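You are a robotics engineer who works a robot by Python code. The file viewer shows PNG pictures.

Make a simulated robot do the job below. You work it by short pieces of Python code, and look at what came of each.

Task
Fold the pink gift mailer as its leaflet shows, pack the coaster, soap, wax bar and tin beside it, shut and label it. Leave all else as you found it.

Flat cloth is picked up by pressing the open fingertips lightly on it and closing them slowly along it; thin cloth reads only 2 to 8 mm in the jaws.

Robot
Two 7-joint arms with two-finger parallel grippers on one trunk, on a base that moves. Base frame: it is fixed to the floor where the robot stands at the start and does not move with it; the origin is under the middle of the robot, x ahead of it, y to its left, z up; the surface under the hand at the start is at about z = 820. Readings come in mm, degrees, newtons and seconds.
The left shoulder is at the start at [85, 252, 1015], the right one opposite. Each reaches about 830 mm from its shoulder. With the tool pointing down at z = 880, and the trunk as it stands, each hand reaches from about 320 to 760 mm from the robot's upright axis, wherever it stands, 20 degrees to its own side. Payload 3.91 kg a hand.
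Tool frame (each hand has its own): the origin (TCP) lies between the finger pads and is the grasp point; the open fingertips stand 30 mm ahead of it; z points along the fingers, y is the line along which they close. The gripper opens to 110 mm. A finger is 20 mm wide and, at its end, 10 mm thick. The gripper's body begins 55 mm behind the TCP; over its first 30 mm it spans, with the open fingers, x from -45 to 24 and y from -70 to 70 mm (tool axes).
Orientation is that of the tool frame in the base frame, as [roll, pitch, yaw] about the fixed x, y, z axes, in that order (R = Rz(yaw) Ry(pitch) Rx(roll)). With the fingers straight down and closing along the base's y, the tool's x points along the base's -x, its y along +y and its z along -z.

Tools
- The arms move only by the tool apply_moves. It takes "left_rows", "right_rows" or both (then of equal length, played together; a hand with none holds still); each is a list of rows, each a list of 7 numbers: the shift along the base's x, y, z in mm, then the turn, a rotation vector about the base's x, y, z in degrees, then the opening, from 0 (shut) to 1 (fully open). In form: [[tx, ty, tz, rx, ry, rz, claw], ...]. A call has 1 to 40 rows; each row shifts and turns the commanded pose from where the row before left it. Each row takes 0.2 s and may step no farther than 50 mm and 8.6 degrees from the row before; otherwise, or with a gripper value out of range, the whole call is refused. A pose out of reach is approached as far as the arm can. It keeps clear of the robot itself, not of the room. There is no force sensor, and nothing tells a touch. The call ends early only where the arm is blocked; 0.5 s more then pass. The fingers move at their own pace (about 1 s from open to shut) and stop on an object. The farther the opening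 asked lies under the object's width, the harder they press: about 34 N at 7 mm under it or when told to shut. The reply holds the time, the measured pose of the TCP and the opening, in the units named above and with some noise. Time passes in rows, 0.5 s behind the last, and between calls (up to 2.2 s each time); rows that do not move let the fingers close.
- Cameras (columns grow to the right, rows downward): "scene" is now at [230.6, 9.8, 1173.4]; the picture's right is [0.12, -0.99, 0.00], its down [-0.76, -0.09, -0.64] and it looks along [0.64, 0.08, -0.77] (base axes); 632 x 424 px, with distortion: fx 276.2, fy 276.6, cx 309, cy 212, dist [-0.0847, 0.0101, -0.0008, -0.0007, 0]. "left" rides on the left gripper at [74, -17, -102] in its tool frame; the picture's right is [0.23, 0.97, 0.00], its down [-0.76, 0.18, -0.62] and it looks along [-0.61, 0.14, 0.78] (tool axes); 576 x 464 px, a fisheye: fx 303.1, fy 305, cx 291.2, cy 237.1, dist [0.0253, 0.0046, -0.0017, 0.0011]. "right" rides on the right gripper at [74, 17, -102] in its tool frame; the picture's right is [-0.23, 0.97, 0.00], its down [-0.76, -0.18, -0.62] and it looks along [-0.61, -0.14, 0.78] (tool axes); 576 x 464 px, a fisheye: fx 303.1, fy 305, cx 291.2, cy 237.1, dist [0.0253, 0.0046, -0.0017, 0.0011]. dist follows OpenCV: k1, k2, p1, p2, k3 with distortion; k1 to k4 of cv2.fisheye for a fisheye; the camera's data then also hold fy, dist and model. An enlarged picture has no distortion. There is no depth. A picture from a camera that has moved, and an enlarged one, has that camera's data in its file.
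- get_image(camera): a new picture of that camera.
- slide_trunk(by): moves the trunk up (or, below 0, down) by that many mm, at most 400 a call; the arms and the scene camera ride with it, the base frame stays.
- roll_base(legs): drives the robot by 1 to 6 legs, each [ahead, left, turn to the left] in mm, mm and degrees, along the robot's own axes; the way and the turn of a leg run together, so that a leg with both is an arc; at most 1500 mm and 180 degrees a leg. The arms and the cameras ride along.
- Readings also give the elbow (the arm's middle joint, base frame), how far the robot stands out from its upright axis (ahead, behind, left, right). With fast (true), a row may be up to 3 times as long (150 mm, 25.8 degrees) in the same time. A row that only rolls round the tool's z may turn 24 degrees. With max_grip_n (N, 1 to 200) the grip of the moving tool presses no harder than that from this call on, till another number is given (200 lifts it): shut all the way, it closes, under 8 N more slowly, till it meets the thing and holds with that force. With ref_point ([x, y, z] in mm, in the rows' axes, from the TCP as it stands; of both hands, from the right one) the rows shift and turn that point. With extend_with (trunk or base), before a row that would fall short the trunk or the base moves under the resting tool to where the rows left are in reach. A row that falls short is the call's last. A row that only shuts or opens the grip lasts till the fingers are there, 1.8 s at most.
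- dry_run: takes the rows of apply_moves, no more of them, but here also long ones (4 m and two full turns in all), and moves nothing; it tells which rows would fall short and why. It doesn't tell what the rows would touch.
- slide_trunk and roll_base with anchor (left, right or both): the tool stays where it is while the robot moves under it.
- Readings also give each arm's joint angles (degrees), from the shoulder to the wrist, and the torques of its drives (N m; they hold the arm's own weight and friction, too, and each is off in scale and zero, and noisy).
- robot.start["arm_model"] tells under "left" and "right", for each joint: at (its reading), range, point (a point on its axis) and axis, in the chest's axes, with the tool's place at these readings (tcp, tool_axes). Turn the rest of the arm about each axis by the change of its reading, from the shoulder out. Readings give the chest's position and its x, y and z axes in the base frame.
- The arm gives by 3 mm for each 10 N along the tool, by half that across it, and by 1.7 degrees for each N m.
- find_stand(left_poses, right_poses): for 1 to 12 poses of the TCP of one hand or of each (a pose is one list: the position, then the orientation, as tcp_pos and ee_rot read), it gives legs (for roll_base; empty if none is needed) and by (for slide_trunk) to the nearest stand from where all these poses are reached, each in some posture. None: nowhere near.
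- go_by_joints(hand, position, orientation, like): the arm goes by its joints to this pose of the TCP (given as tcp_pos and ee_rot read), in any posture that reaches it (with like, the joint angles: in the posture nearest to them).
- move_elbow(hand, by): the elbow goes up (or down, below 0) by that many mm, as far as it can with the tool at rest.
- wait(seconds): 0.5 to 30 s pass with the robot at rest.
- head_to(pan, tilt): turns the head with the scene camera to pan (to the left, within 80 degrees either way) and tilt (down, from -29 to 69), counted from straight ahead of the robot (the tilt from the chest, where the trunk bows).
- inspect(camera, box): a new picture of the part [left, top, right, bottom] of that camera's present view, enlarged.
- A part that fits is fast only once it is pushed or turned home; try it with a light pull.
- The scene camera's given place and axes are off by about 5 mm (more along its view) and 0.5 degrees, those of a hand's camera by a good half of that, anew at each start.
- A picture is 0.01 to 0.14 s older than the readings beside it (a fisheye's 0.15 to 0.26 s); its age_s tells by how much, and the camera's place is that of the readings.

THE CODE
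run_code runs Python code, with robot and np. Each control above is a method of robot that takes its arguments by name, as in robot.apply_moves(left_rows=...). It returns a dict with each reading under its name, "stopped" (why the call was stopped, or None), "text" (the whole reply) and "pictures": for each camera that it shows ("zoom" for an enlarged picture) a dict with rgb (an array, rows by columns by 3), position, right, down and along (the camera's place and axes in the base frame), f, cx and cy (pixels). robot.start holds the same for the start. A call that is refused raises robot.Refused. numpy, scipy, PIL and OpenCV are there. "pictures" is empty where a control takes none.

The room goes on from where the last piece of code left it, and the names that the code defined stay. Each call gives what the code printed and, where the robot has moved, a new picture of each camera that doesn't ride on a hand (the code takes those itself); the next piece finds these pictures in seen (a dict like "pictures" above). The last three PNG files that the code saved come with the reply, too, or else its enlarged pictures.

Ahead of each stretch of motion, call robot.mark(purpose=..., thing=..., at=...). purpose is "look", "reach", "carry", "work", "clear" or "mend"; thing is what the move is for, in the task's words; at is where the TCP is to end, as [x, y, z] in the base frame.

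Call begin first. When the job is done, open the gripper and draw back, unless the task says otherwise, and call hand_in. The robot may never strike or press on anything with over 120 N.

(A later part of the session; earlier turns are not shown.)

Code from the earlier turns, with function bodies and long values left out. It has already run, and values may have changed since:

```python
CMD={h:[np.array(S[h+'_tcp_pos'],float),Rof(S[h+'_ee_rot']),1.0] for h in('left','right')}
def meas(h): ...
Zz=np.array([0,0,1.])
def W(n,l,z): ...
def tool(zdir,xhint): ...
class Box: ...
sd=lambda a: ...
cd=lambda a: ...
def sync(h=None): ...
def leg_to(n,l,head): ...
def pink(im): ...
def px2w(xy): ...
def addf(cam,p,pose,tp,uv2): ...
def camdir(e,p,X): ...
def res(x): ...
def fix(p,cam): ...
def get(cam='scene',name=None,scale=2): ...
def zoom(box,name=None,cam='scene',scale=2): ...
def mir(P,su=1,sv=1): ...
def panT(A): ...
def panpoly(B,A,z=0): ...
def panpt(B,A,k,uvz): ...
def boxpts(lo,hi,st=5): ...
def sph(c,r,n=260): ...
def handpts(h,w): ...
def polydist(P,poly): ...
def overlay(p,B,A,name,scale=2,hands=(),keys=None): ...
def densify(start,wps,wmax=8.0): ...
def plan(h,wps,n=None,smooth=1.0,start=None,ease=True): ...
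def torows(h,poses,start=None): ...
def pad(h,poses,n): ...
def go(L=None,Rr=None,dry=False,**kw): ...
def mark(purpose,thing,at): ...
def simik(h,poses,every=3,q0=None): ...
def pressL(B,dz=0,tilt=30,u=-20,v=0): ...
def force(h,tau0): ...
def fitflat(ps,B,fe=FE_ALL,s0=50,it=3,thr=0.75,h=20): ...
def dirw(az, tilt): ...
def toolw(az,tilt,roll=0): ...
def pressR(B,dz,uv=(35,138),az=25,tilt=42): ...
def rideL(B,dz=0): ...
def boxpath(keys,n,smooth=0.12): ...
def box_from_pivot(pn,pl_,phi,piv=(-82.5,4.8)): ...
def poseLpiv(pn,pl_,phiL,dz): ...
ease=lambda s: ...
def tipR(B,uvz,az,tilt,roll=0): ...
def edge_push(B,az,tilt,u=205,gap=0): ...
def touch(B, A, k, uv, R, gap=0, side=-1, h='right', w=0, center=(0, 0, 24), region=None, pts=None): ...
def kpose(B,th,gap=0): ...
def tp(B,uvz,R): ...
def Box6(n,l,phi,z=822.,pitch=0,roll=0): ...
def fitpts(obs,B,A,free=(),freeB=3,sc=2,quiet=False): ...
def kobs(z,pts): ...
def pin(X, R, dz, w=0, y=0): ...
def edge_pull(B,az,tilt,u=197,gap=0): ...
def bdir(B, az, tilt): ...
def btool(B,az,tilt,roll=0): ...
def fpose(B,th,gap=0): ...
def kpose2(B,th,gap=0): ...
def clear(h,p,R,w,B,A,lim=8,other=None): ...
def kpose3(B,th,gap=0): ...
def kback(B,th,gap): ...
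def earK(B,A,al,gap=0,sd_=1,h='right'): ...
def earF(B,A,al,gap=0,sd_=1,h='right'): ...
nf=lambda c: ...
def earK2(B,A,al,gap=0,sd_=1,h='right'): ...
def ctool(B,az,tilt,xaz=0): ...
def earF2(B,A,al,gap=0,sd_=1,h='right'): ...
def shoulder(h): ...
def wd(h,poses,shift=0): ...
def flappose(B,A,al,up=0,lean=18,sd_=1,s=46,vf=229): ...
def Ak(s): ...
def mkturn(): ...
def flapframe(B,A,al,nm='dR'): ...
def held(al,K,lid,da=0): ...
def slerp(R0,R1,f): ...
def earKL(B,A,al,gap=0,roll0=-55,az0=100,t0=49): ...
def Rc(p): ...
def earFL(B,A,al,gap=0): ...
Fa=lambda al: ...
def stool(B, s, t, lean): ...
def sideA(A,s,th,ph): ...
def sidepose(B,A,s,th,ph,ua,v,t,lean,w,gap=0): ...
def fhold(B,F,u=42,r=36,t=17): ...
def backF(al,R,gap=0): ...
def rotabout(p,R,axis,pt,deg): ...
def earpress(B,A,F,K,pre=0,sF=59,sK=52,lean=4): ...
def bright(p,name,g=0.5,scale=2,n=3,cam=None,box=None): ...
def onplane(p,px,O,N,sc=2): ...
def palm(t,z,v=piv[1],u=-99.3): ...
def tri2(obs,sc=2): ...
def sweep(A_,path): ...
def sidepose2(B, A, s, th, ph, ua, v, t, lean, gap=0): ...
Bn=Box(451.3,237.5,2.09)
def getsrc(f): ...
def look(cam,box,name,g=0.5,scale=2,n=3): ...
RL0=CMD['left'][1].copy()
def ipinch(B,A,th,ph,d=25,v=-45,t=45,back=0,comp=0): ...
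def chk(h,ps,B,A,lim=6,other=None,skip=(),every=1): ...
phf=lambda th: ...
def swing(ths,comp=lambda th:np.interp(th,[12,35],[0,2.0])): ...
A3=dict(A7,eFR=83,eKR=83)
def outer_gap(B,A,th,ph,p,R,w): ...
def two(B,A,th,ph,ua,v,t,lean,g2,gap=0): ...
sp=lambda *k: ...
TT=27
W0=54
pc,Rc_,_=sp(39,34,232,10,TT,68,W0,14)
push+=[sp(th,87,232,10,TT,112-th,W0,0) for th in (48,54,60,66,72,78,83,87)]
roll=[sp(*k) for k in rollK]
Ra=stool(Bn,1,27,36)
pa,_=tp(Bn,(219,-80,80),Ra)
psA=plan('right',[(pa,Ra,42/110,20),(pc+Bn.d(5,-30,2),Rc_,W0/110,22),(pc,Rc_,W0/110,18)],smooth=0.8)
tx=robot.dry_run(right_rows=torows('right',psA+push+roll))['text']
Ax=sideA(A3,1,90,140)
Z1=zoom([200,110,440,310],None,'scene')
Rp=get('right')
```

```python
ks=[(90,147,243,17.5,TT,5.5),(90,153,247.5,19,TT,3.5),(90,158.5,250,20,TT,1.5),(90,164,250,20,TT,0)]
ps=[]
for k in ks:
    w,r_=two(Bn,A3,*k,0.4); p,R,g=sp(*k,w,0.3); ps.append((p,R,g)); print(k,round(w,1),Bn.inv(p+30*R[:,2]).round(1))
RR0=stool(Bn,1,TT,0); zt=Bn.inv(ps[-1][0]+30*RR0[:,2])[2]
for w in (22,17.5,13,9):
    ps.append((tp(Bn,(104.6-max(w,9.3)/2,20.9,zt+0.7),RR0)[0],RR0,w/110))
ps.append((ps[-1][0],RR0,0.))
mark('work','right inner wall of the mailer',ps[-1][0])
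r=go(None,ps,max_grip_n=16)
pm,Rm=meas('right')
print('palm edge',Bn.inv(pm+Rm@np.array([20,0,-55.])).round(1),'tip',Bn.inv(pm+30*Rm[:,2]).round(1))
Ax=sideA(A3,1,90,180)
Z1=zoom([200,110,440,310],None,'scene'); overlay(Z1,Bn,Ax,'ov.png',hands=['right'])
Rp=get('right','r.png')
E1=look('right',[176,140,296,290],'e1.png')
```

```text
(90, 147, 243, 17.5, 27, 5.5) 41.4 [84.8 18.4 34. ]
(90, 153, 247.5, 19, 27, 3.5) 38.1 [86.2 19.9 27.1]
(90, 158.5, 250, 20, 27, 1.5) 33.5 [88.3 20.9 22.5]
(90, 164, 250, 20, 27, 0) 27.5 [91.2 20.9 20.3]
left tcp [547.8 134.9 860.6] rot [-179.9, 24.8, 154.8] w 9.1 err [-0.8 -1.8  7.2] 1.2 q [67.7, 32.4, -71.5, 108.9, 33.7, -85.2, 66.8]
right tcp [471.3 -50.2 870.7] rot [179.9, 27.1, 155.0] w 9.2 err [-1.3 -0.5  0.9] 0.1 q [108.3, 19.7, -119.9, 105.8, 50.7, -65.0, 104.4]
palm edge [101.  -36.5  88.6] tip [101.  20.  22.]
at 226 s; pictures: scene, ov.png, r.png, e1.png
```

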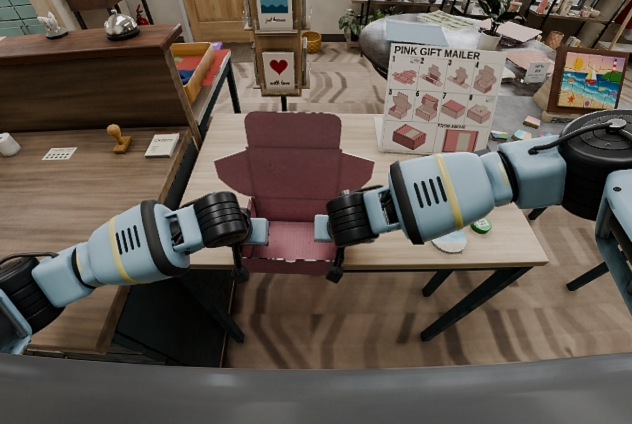

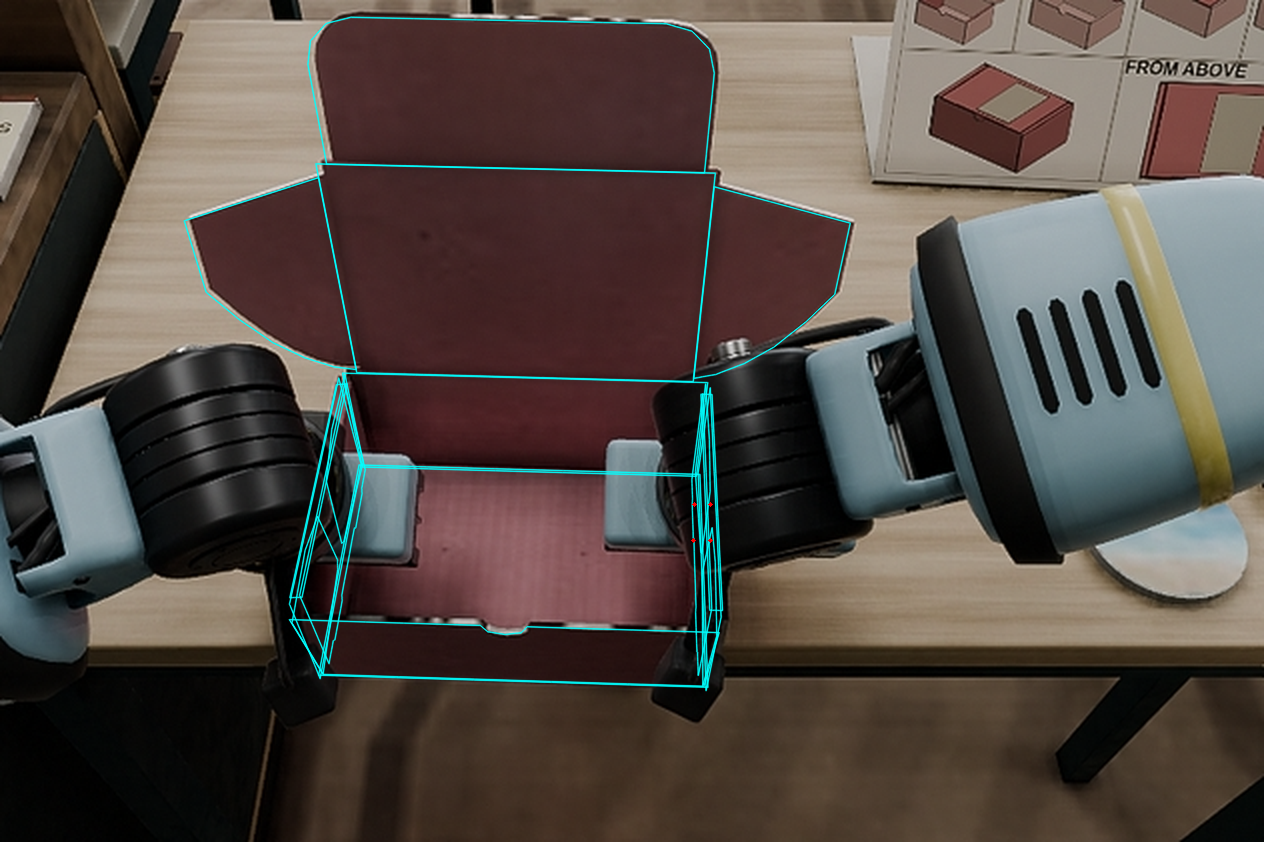

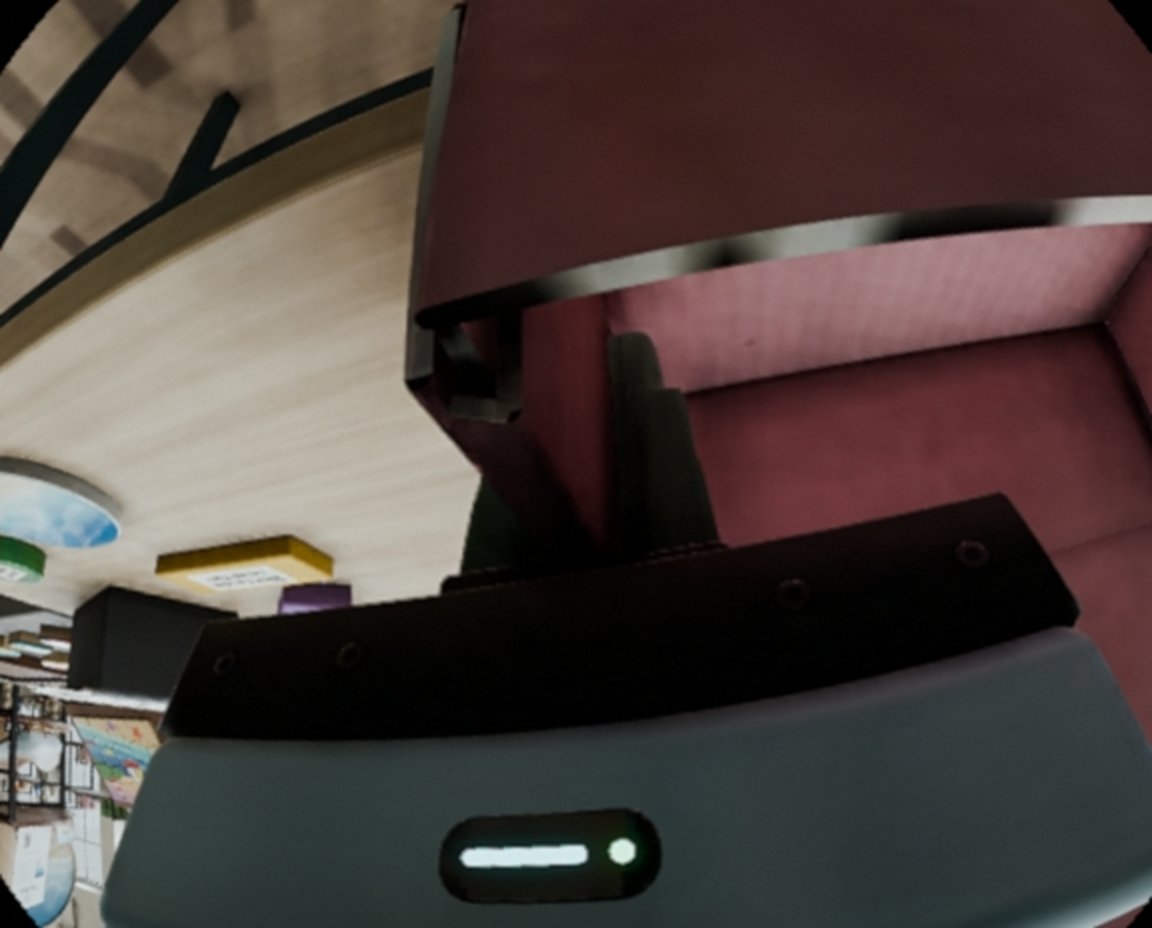

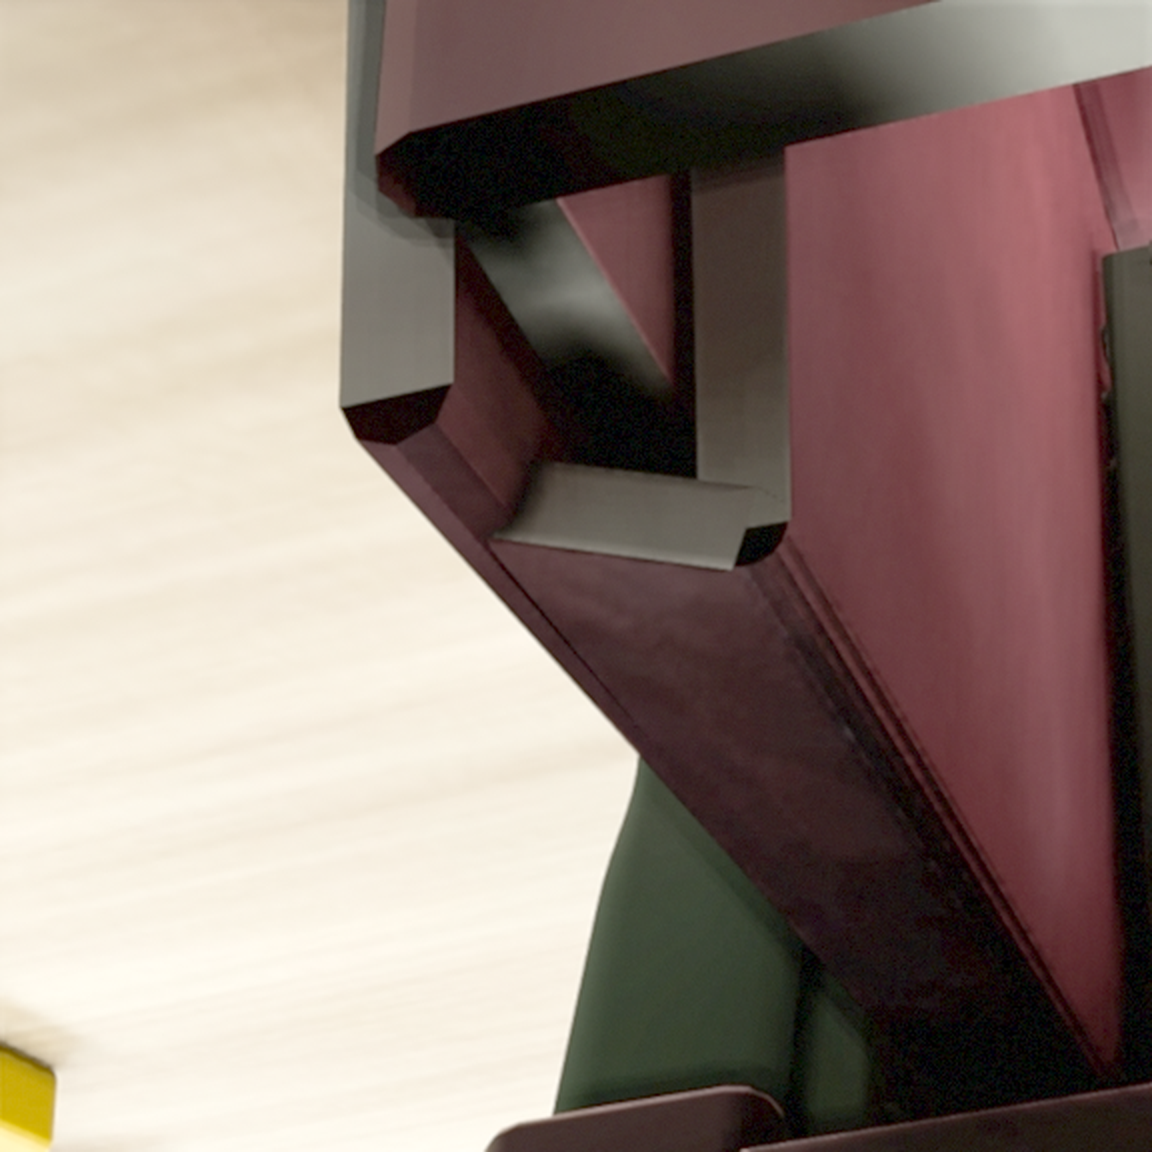

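```python
cR0=CMD['right'][0].copy()
tgt=cR0+np.array([0,0,-28.5])
mark('work','right inner wall of the mailer',tgt)
ps=plan('right',[(tgt,RR0,0,4)],smooth=0.6)
r=go(None,ps,max_grip_n=10)
pm,Rm=meas('right')
print('palm edge',Bn.inv(pm+Rm@np.array([20,0,-55.])).round(1),'tip',Bn.inv(pm+30*Rm[:,2]).round(1))
E1=look('right',[176,150,296,300],'e1.png')
RB1=look('left',[280,140,400,290],'rb1.png')
```

```text
left tcp [548.  135.1 860.1] rot [-180.0, 24.3, 154.8] w 9.1 err [-0.6 -1.6  6.7] 1.7 q [67.8, 32.2, -71.4, 108.1, 34.3, -85.1, 66.4]
right tcp [470.7 -50.7 860.2] rot [-179.9, 26.0, 154.9] w 9.8 err [-1.9 -1.  18.9] 1.0 q [106.6, 19.4, -119.5, 103.9, 51.1, -64.5, 103.1]
palm edge [101.4 -36.1  78.9] tip [101.8  19.1  11.2]
at 228 s; pictures: scene, e1.png, rb1.png
```

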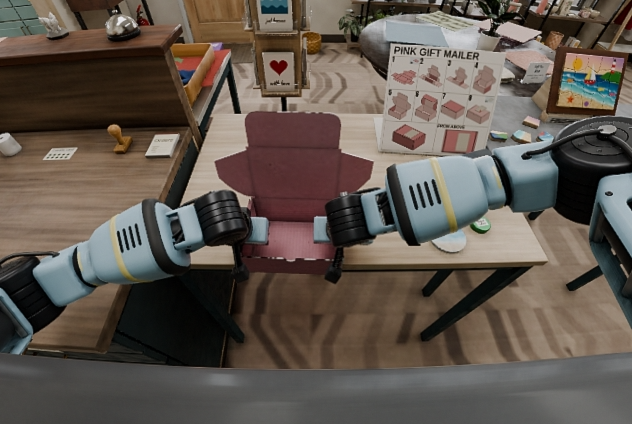

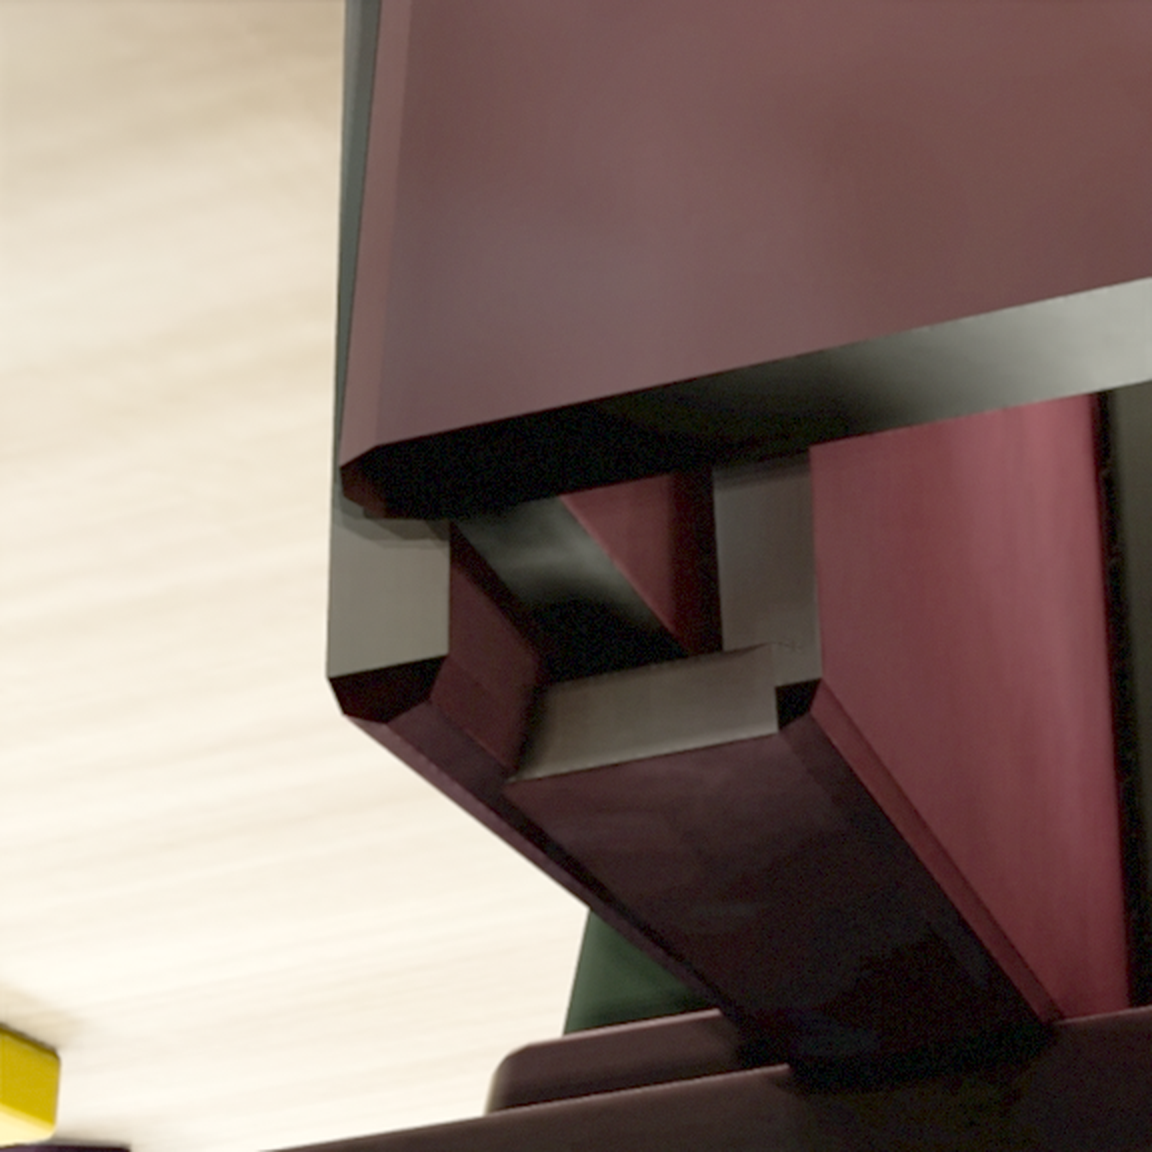

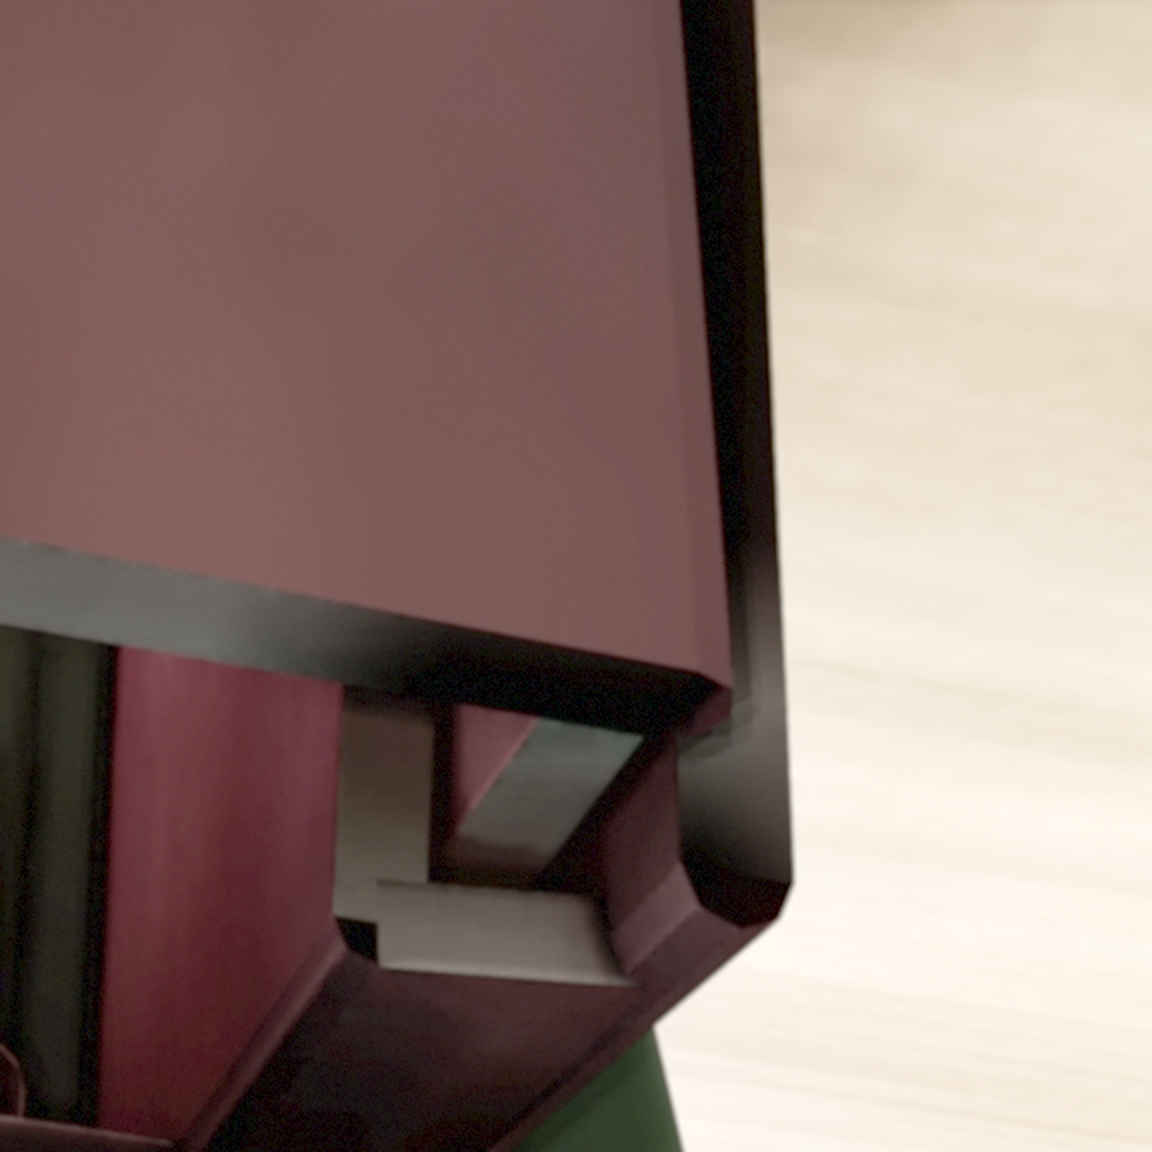

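```python
tl=CMD['left'][0]+np.array([0,0,-12.5]); tr=CMD['right'][0]+np.array([0,0,7.])
mark('work','left inner wall of the mailer',tl)
r=go(plan('left',[(tl,RL0,0,4)],smooth=0.6),plan('right',[(tr,RR0,0,3)],smooth=0.6),max_grip_n=10)
for h in('left','right'):
    pm,Rm=meas(h); print('palm edge',Bn.inv(pm+Rm@np.array([20,0,-55.])).round(1),'tip',Bn.inv(pm+30*Rm[:,2]).round(1))
E1=look('right',[176,150,296,300],'e1.png')
RB1=look('left',[280,140,400,290],'rb1.png')
```

```text
left tcp [548.  135.2 860.1] rot [-179.8, 24.3, 154.8] w 9.2 err [-0.6 -1.5 19.2] 1.7 q [67.6, 32.1, -71.1, 107.9, 34.4, -85.2, 66.2]
right tcp [470.6 -50.6 860. ] rot [-179.9, 25.8, 154.9] w 9.4 err [-2.  -0.9 11.7] 1.2 q [106.6, 19.4, -119.3, 103.7, 51.6, -64.3, 102.6]
palm edge [-99.9 -43.   80. ] tip [-99.3  10.2  10.8]
palm edge [101.4 -36.1  78.8] tip [101.7  18.9  11. ]
at 229 s; pictures: scene, e1.png, rb1.png
```

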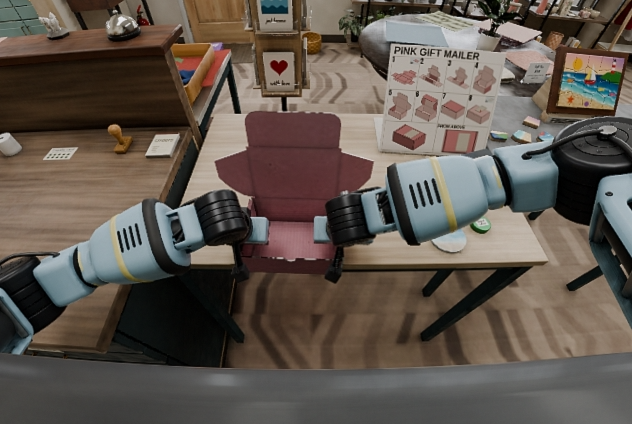

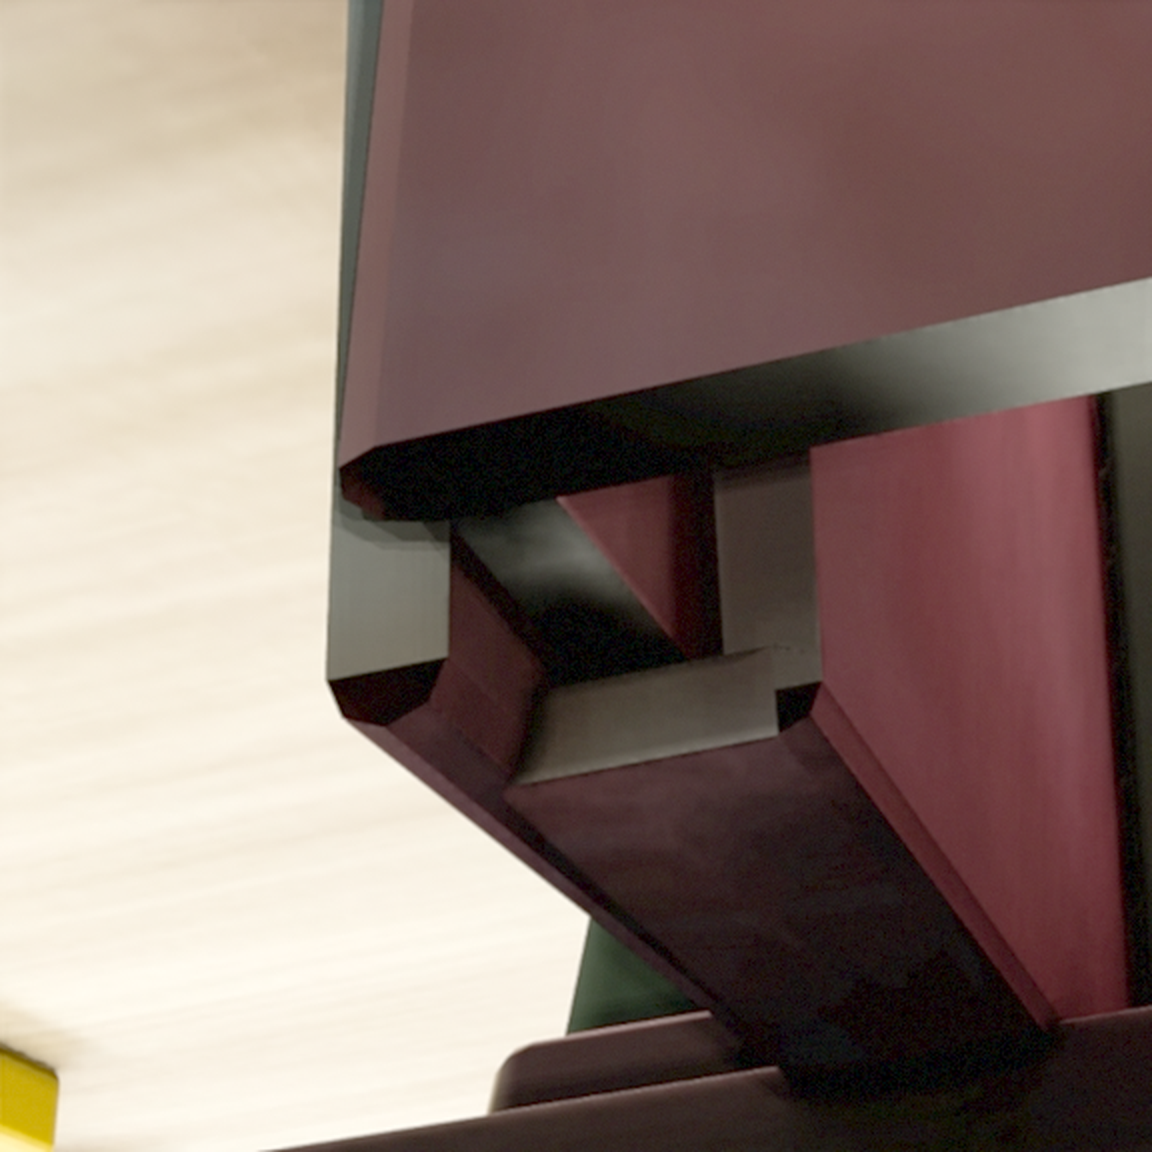

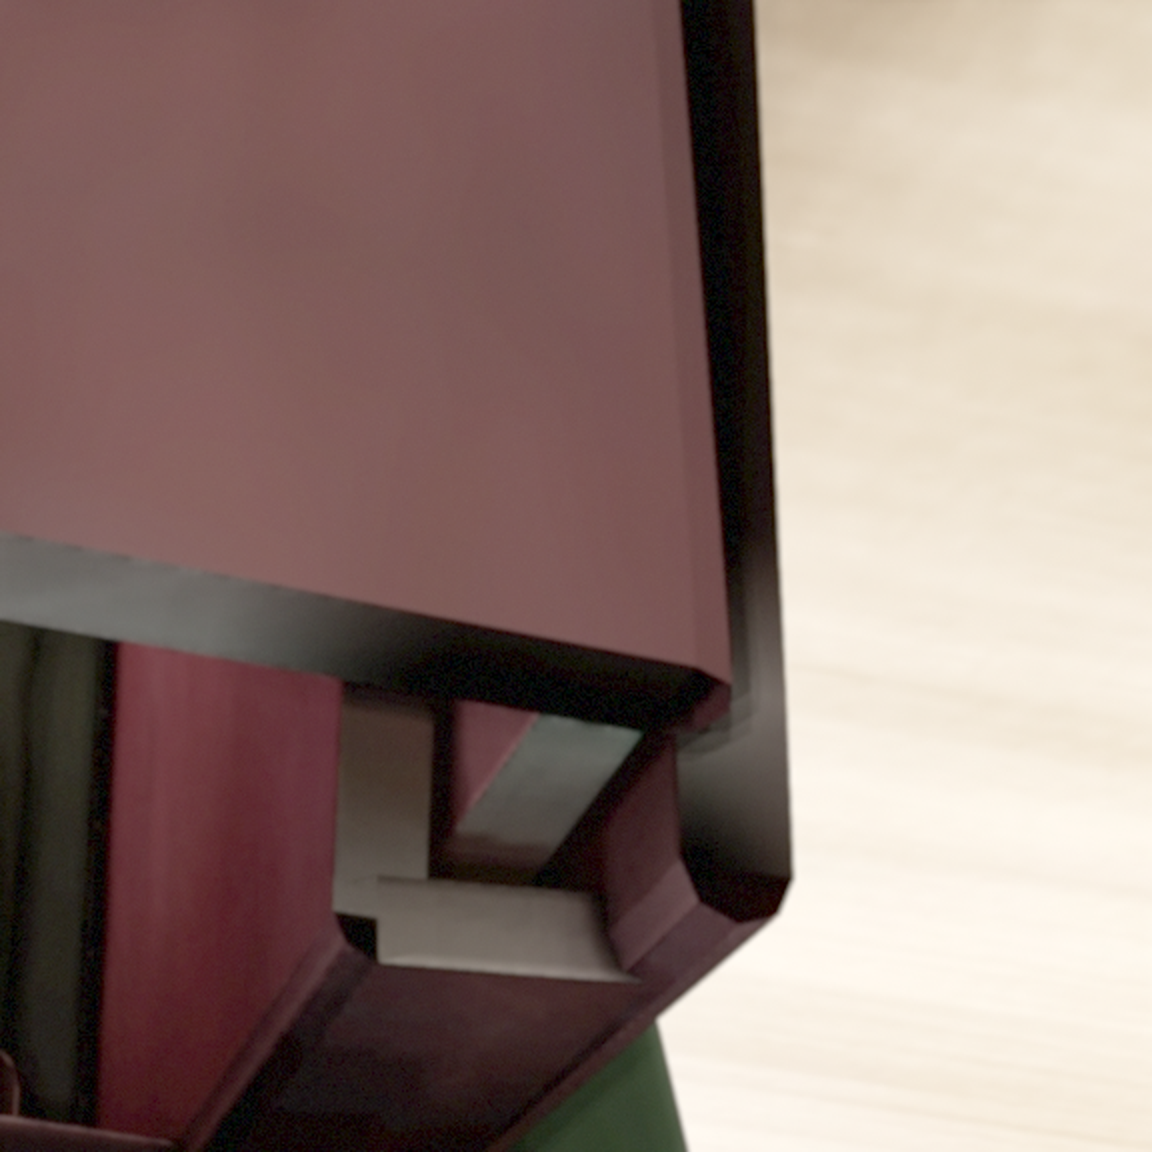

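```python
dB=W(49,-11,0)-W(0,0,0)
zl=meas('left')[0][2]-CMD['left'][0][2]; zr=meas('right')[0][2]-CMD['right'][0][2]
def carry(h,dz):
    p,R,_=CMD[h]; return [(p+Zz*(dz+3.5),R,0,8),(p+Zz*(dz+3.5)+dB,R,0,14),(p+Zz*(dz-2)+dB,R,0,4)]
wl=carry('left',zl); wr=carry('right',zr)
# same timing for both hands
def sync2(wl,wr,steps):
    out=[]
    for h,ws in(('left',wl),('right',wr)):
        p0=CMD[h][0]; ps=[]
        for (p,R,g,_),fs in zip(ws,steps):
            ps+=[(p0+(p-p0)*f,R,g) for f in fs]; p0=p
        out.append(ps)
    return out
psL,psR=sync2(wl,wr,[(0.3,0.7,1),(0.1,0.35,0.65,0.9,1),(0.6,1)])
mark('carry','pink gift mailer',psR[-1][0])
r=go(psL,psR)
Bn=Box(500.3,226.5,2.09); A3=sideA(A3,1,90,180); A3.update(eFR=89.1,eKR=89.1)
for h in('left','right'):
    pm,Rm=meas(h); print('palm edge',Bn.inv(pm+Rm@np.array([20,0,-55.])).round(1),'tip',Bn.inv(pm+30*Rm[:,2]).round(1))
Z1=zoom([200,90,440,290],None,'scene'); overlay(Z1,Bn,A3,'ov.png')
E1=look('right',[176,150,296,300],'e1.png',scale=1)
RB1=look('left',[280,140,400,290],'rb1.png',scale=1)
```

```text
left tcp [590.4 106.  862.3] rot [-179.8, 25.3, 154.7] w 9.2 err [ 0.9 -1.5  4.2] 0.7 q [71.5, 27.7, -70.6, 98.0, 35.8, -81.9, 61.9]
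right tcp [512.4 -77.6 864.8] rot [179.7, 26.6, 154.9] w 9.4 err [-1.1  1.2  6.8] 0.5 q [108.3, 19.2, -119.9, 95.7, 55.3, -58.8, 95.6]
palm edge [-100.5  -42.3   81.5] tip [-99.8  12.1  13.2]
palm edge [ 99.5 -36.8  83. ] tip [99.2 19.2 16. ]
at 231 s; pictures: scene, ov.png, e1.png, rb1.png
```

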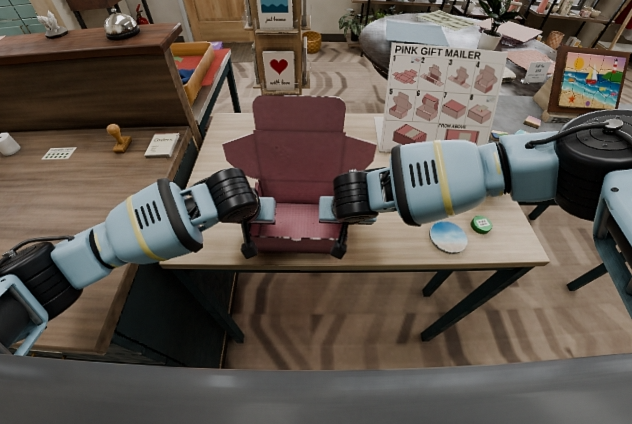

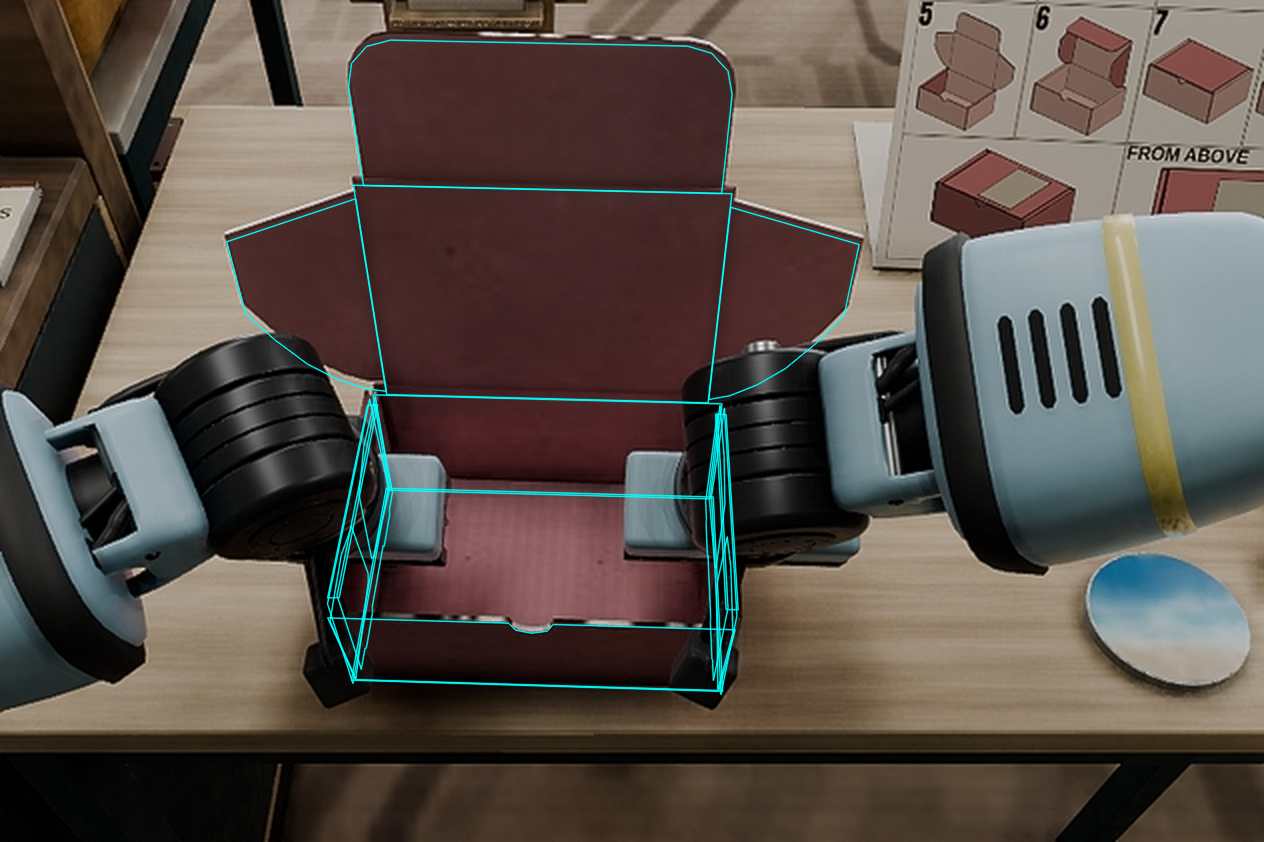

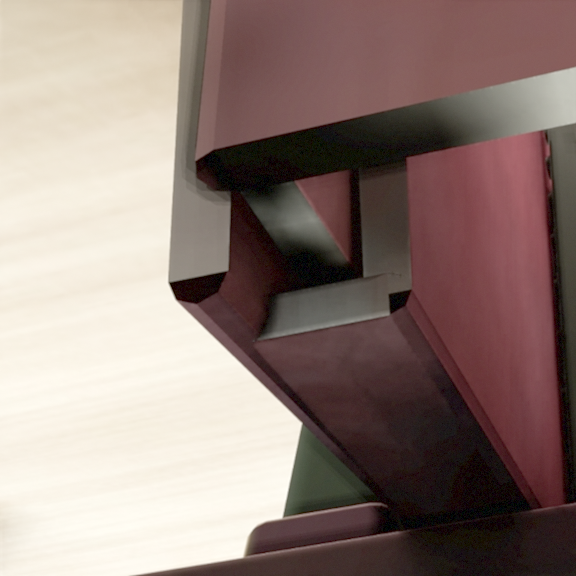

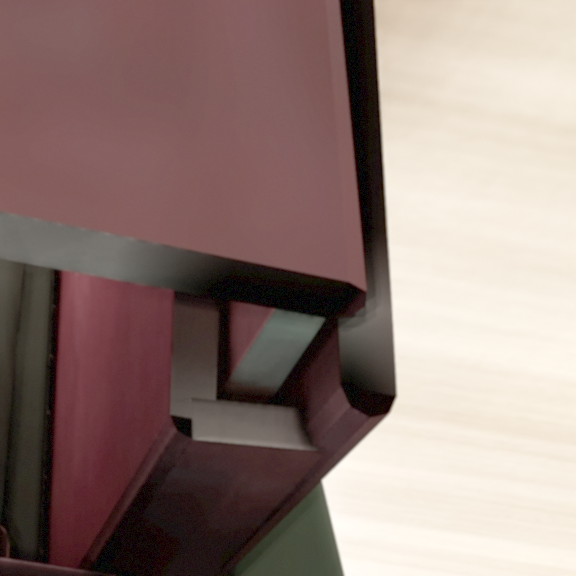

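```python
pl=CMD['left'][0]+Zz*-4; pr=CMD['right'][0]+Zz*-5
mark('carry','pink gift mailer',pr)
psL=[((CMD['left'][0]+pl)/2,RL0,0),(pl,RL0,0),(pl,RL0,0),(pl,RL0,24/110)]
psR=[((CMD['right'][0]+pr)/2,RR0,0),(pr,RR0,0),(pr,RR0,0),(pr,RR0,24/110)]
r=go(psL,psR)
for h in('left','right'):
    pm,Rm=meas(h); print('palm edge',Bn.inv(pm+Rm@np.array([20,0,-55.])).round(1),'tip',Bn.inv(pm+30*Rm[:,2]).round(1))
Z1=zoom([200,90,440,290],None,'scene'); overlay(Z1,Bn,A3,'ov.png')
E1=look('right',[176,150,296,300],'e1.png',scale=1)
RB1=look('left',[280,140,400,290],'rb1.png',scale=1)
```

```text
left tcp [592.5 104.3 861.8] rot [-179.5, 25.1, 155.0] w 24.5 err [ 3.  -3.2  7.7] 1.0 q [71.4, 27.5, -70.3, 97.5, 36.0, -81.7, 61.8]
right tcp [513.8 -78.9 861.7] rot [179.5, 25.8, 155.0] w 24.4 err [ 0.3 -0.1  8.7] 1.3 q [108.1, 19.3, -119.7, 95.0, 56.5, -58.2, 94.2]
palm edge [-99.9 -39.6  81.1] tip [-99.1  14.6  12.6]
palm edge [100.3 -34.4  80.5] tip [99.7 20.6 12.7]
at 232 s; pictures: scene, ov.png, e1.png, rb1.png
```

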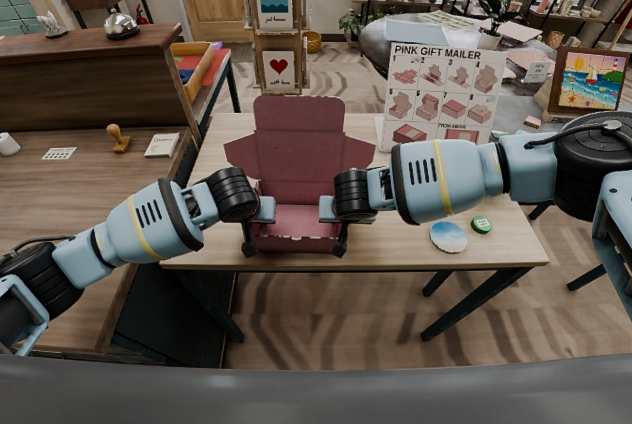

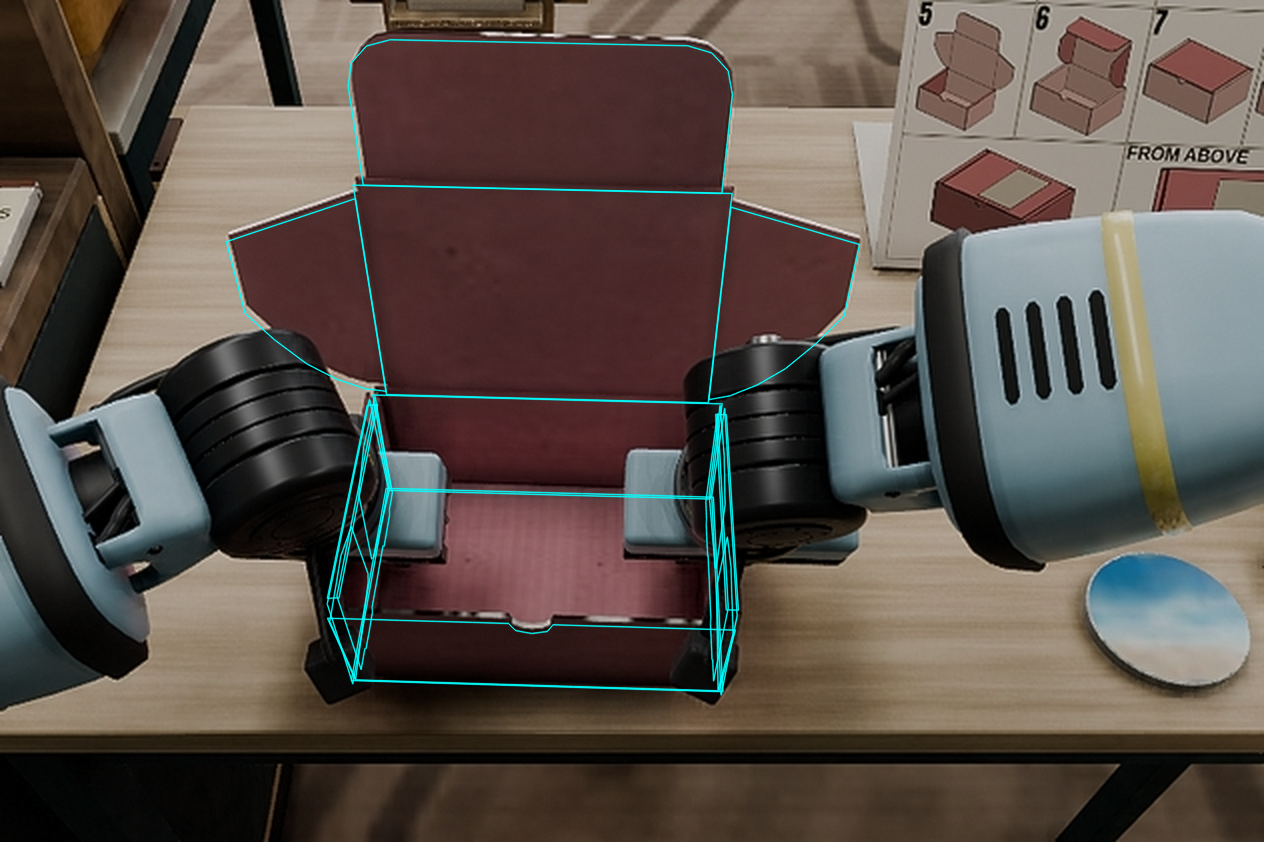

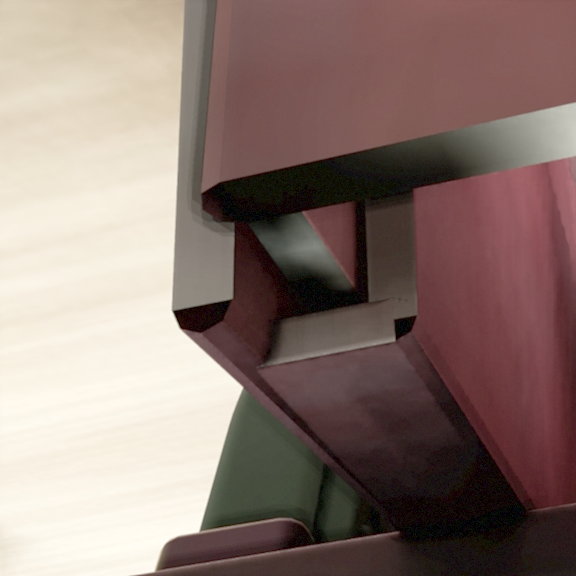

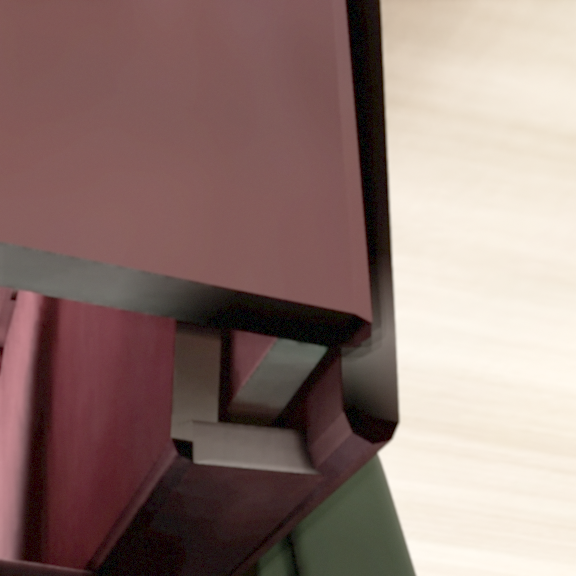

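```python
pl=CMD['left'][0]+Zz*19+Bn.d(0,1,0); pr=CMD['right'][0]+Zz*20
mark('clear','side walls of the mailer',pr)
r=go(plan('left',[(pl,RL0,24/110,8)],smooth=0.5),plan('right',[(pr,RR0,24/110,8)],smooth=0.5))
for h in('left','right'):
    pm,Rm=meas(h); print('palm edge',Bn.inv(pm+Rm@np.array([20,0,-55.])).round(1),'tip',Bn.inv(pm+30*Rm[:,2]).round(1))
E1=look('right',[176,100,316,260],'e1.png')
RB1=look('left',[270,100,410,260],'rb1.png')
Z1=zoom([200,90,440,290],None,'scene'); overlay(Z1,Bn,A3,'ov.png')
```

```text
left tcp [590.5 105.2 872.6] rot [-179.9, 26.2, 154.7] w 24.5 err [ 0.  -1.9 -0.5] 0.2 q [71.8, 28.0, -70.0, 99.7, 35.2, -83.1, 62.4]
right tcp [511.8 -79.8 871.4] rot [179.8, 27.0, 155.1] w 24.4 err [-1.7 -1.  -1.6] 0.2 q [109.1, 20.1, -119.2, 97.5, 55.0, -59.9, 95.7]
palm edge [-99.8 -42.6  91.1] tip [-99.2  12.9  23.7]
palm edge [101.8 -36.6  89.3] tip [101.5  19.8  22.7]
at 234 s; pictures: scene, e1.png, rb1.png, ov.png
```

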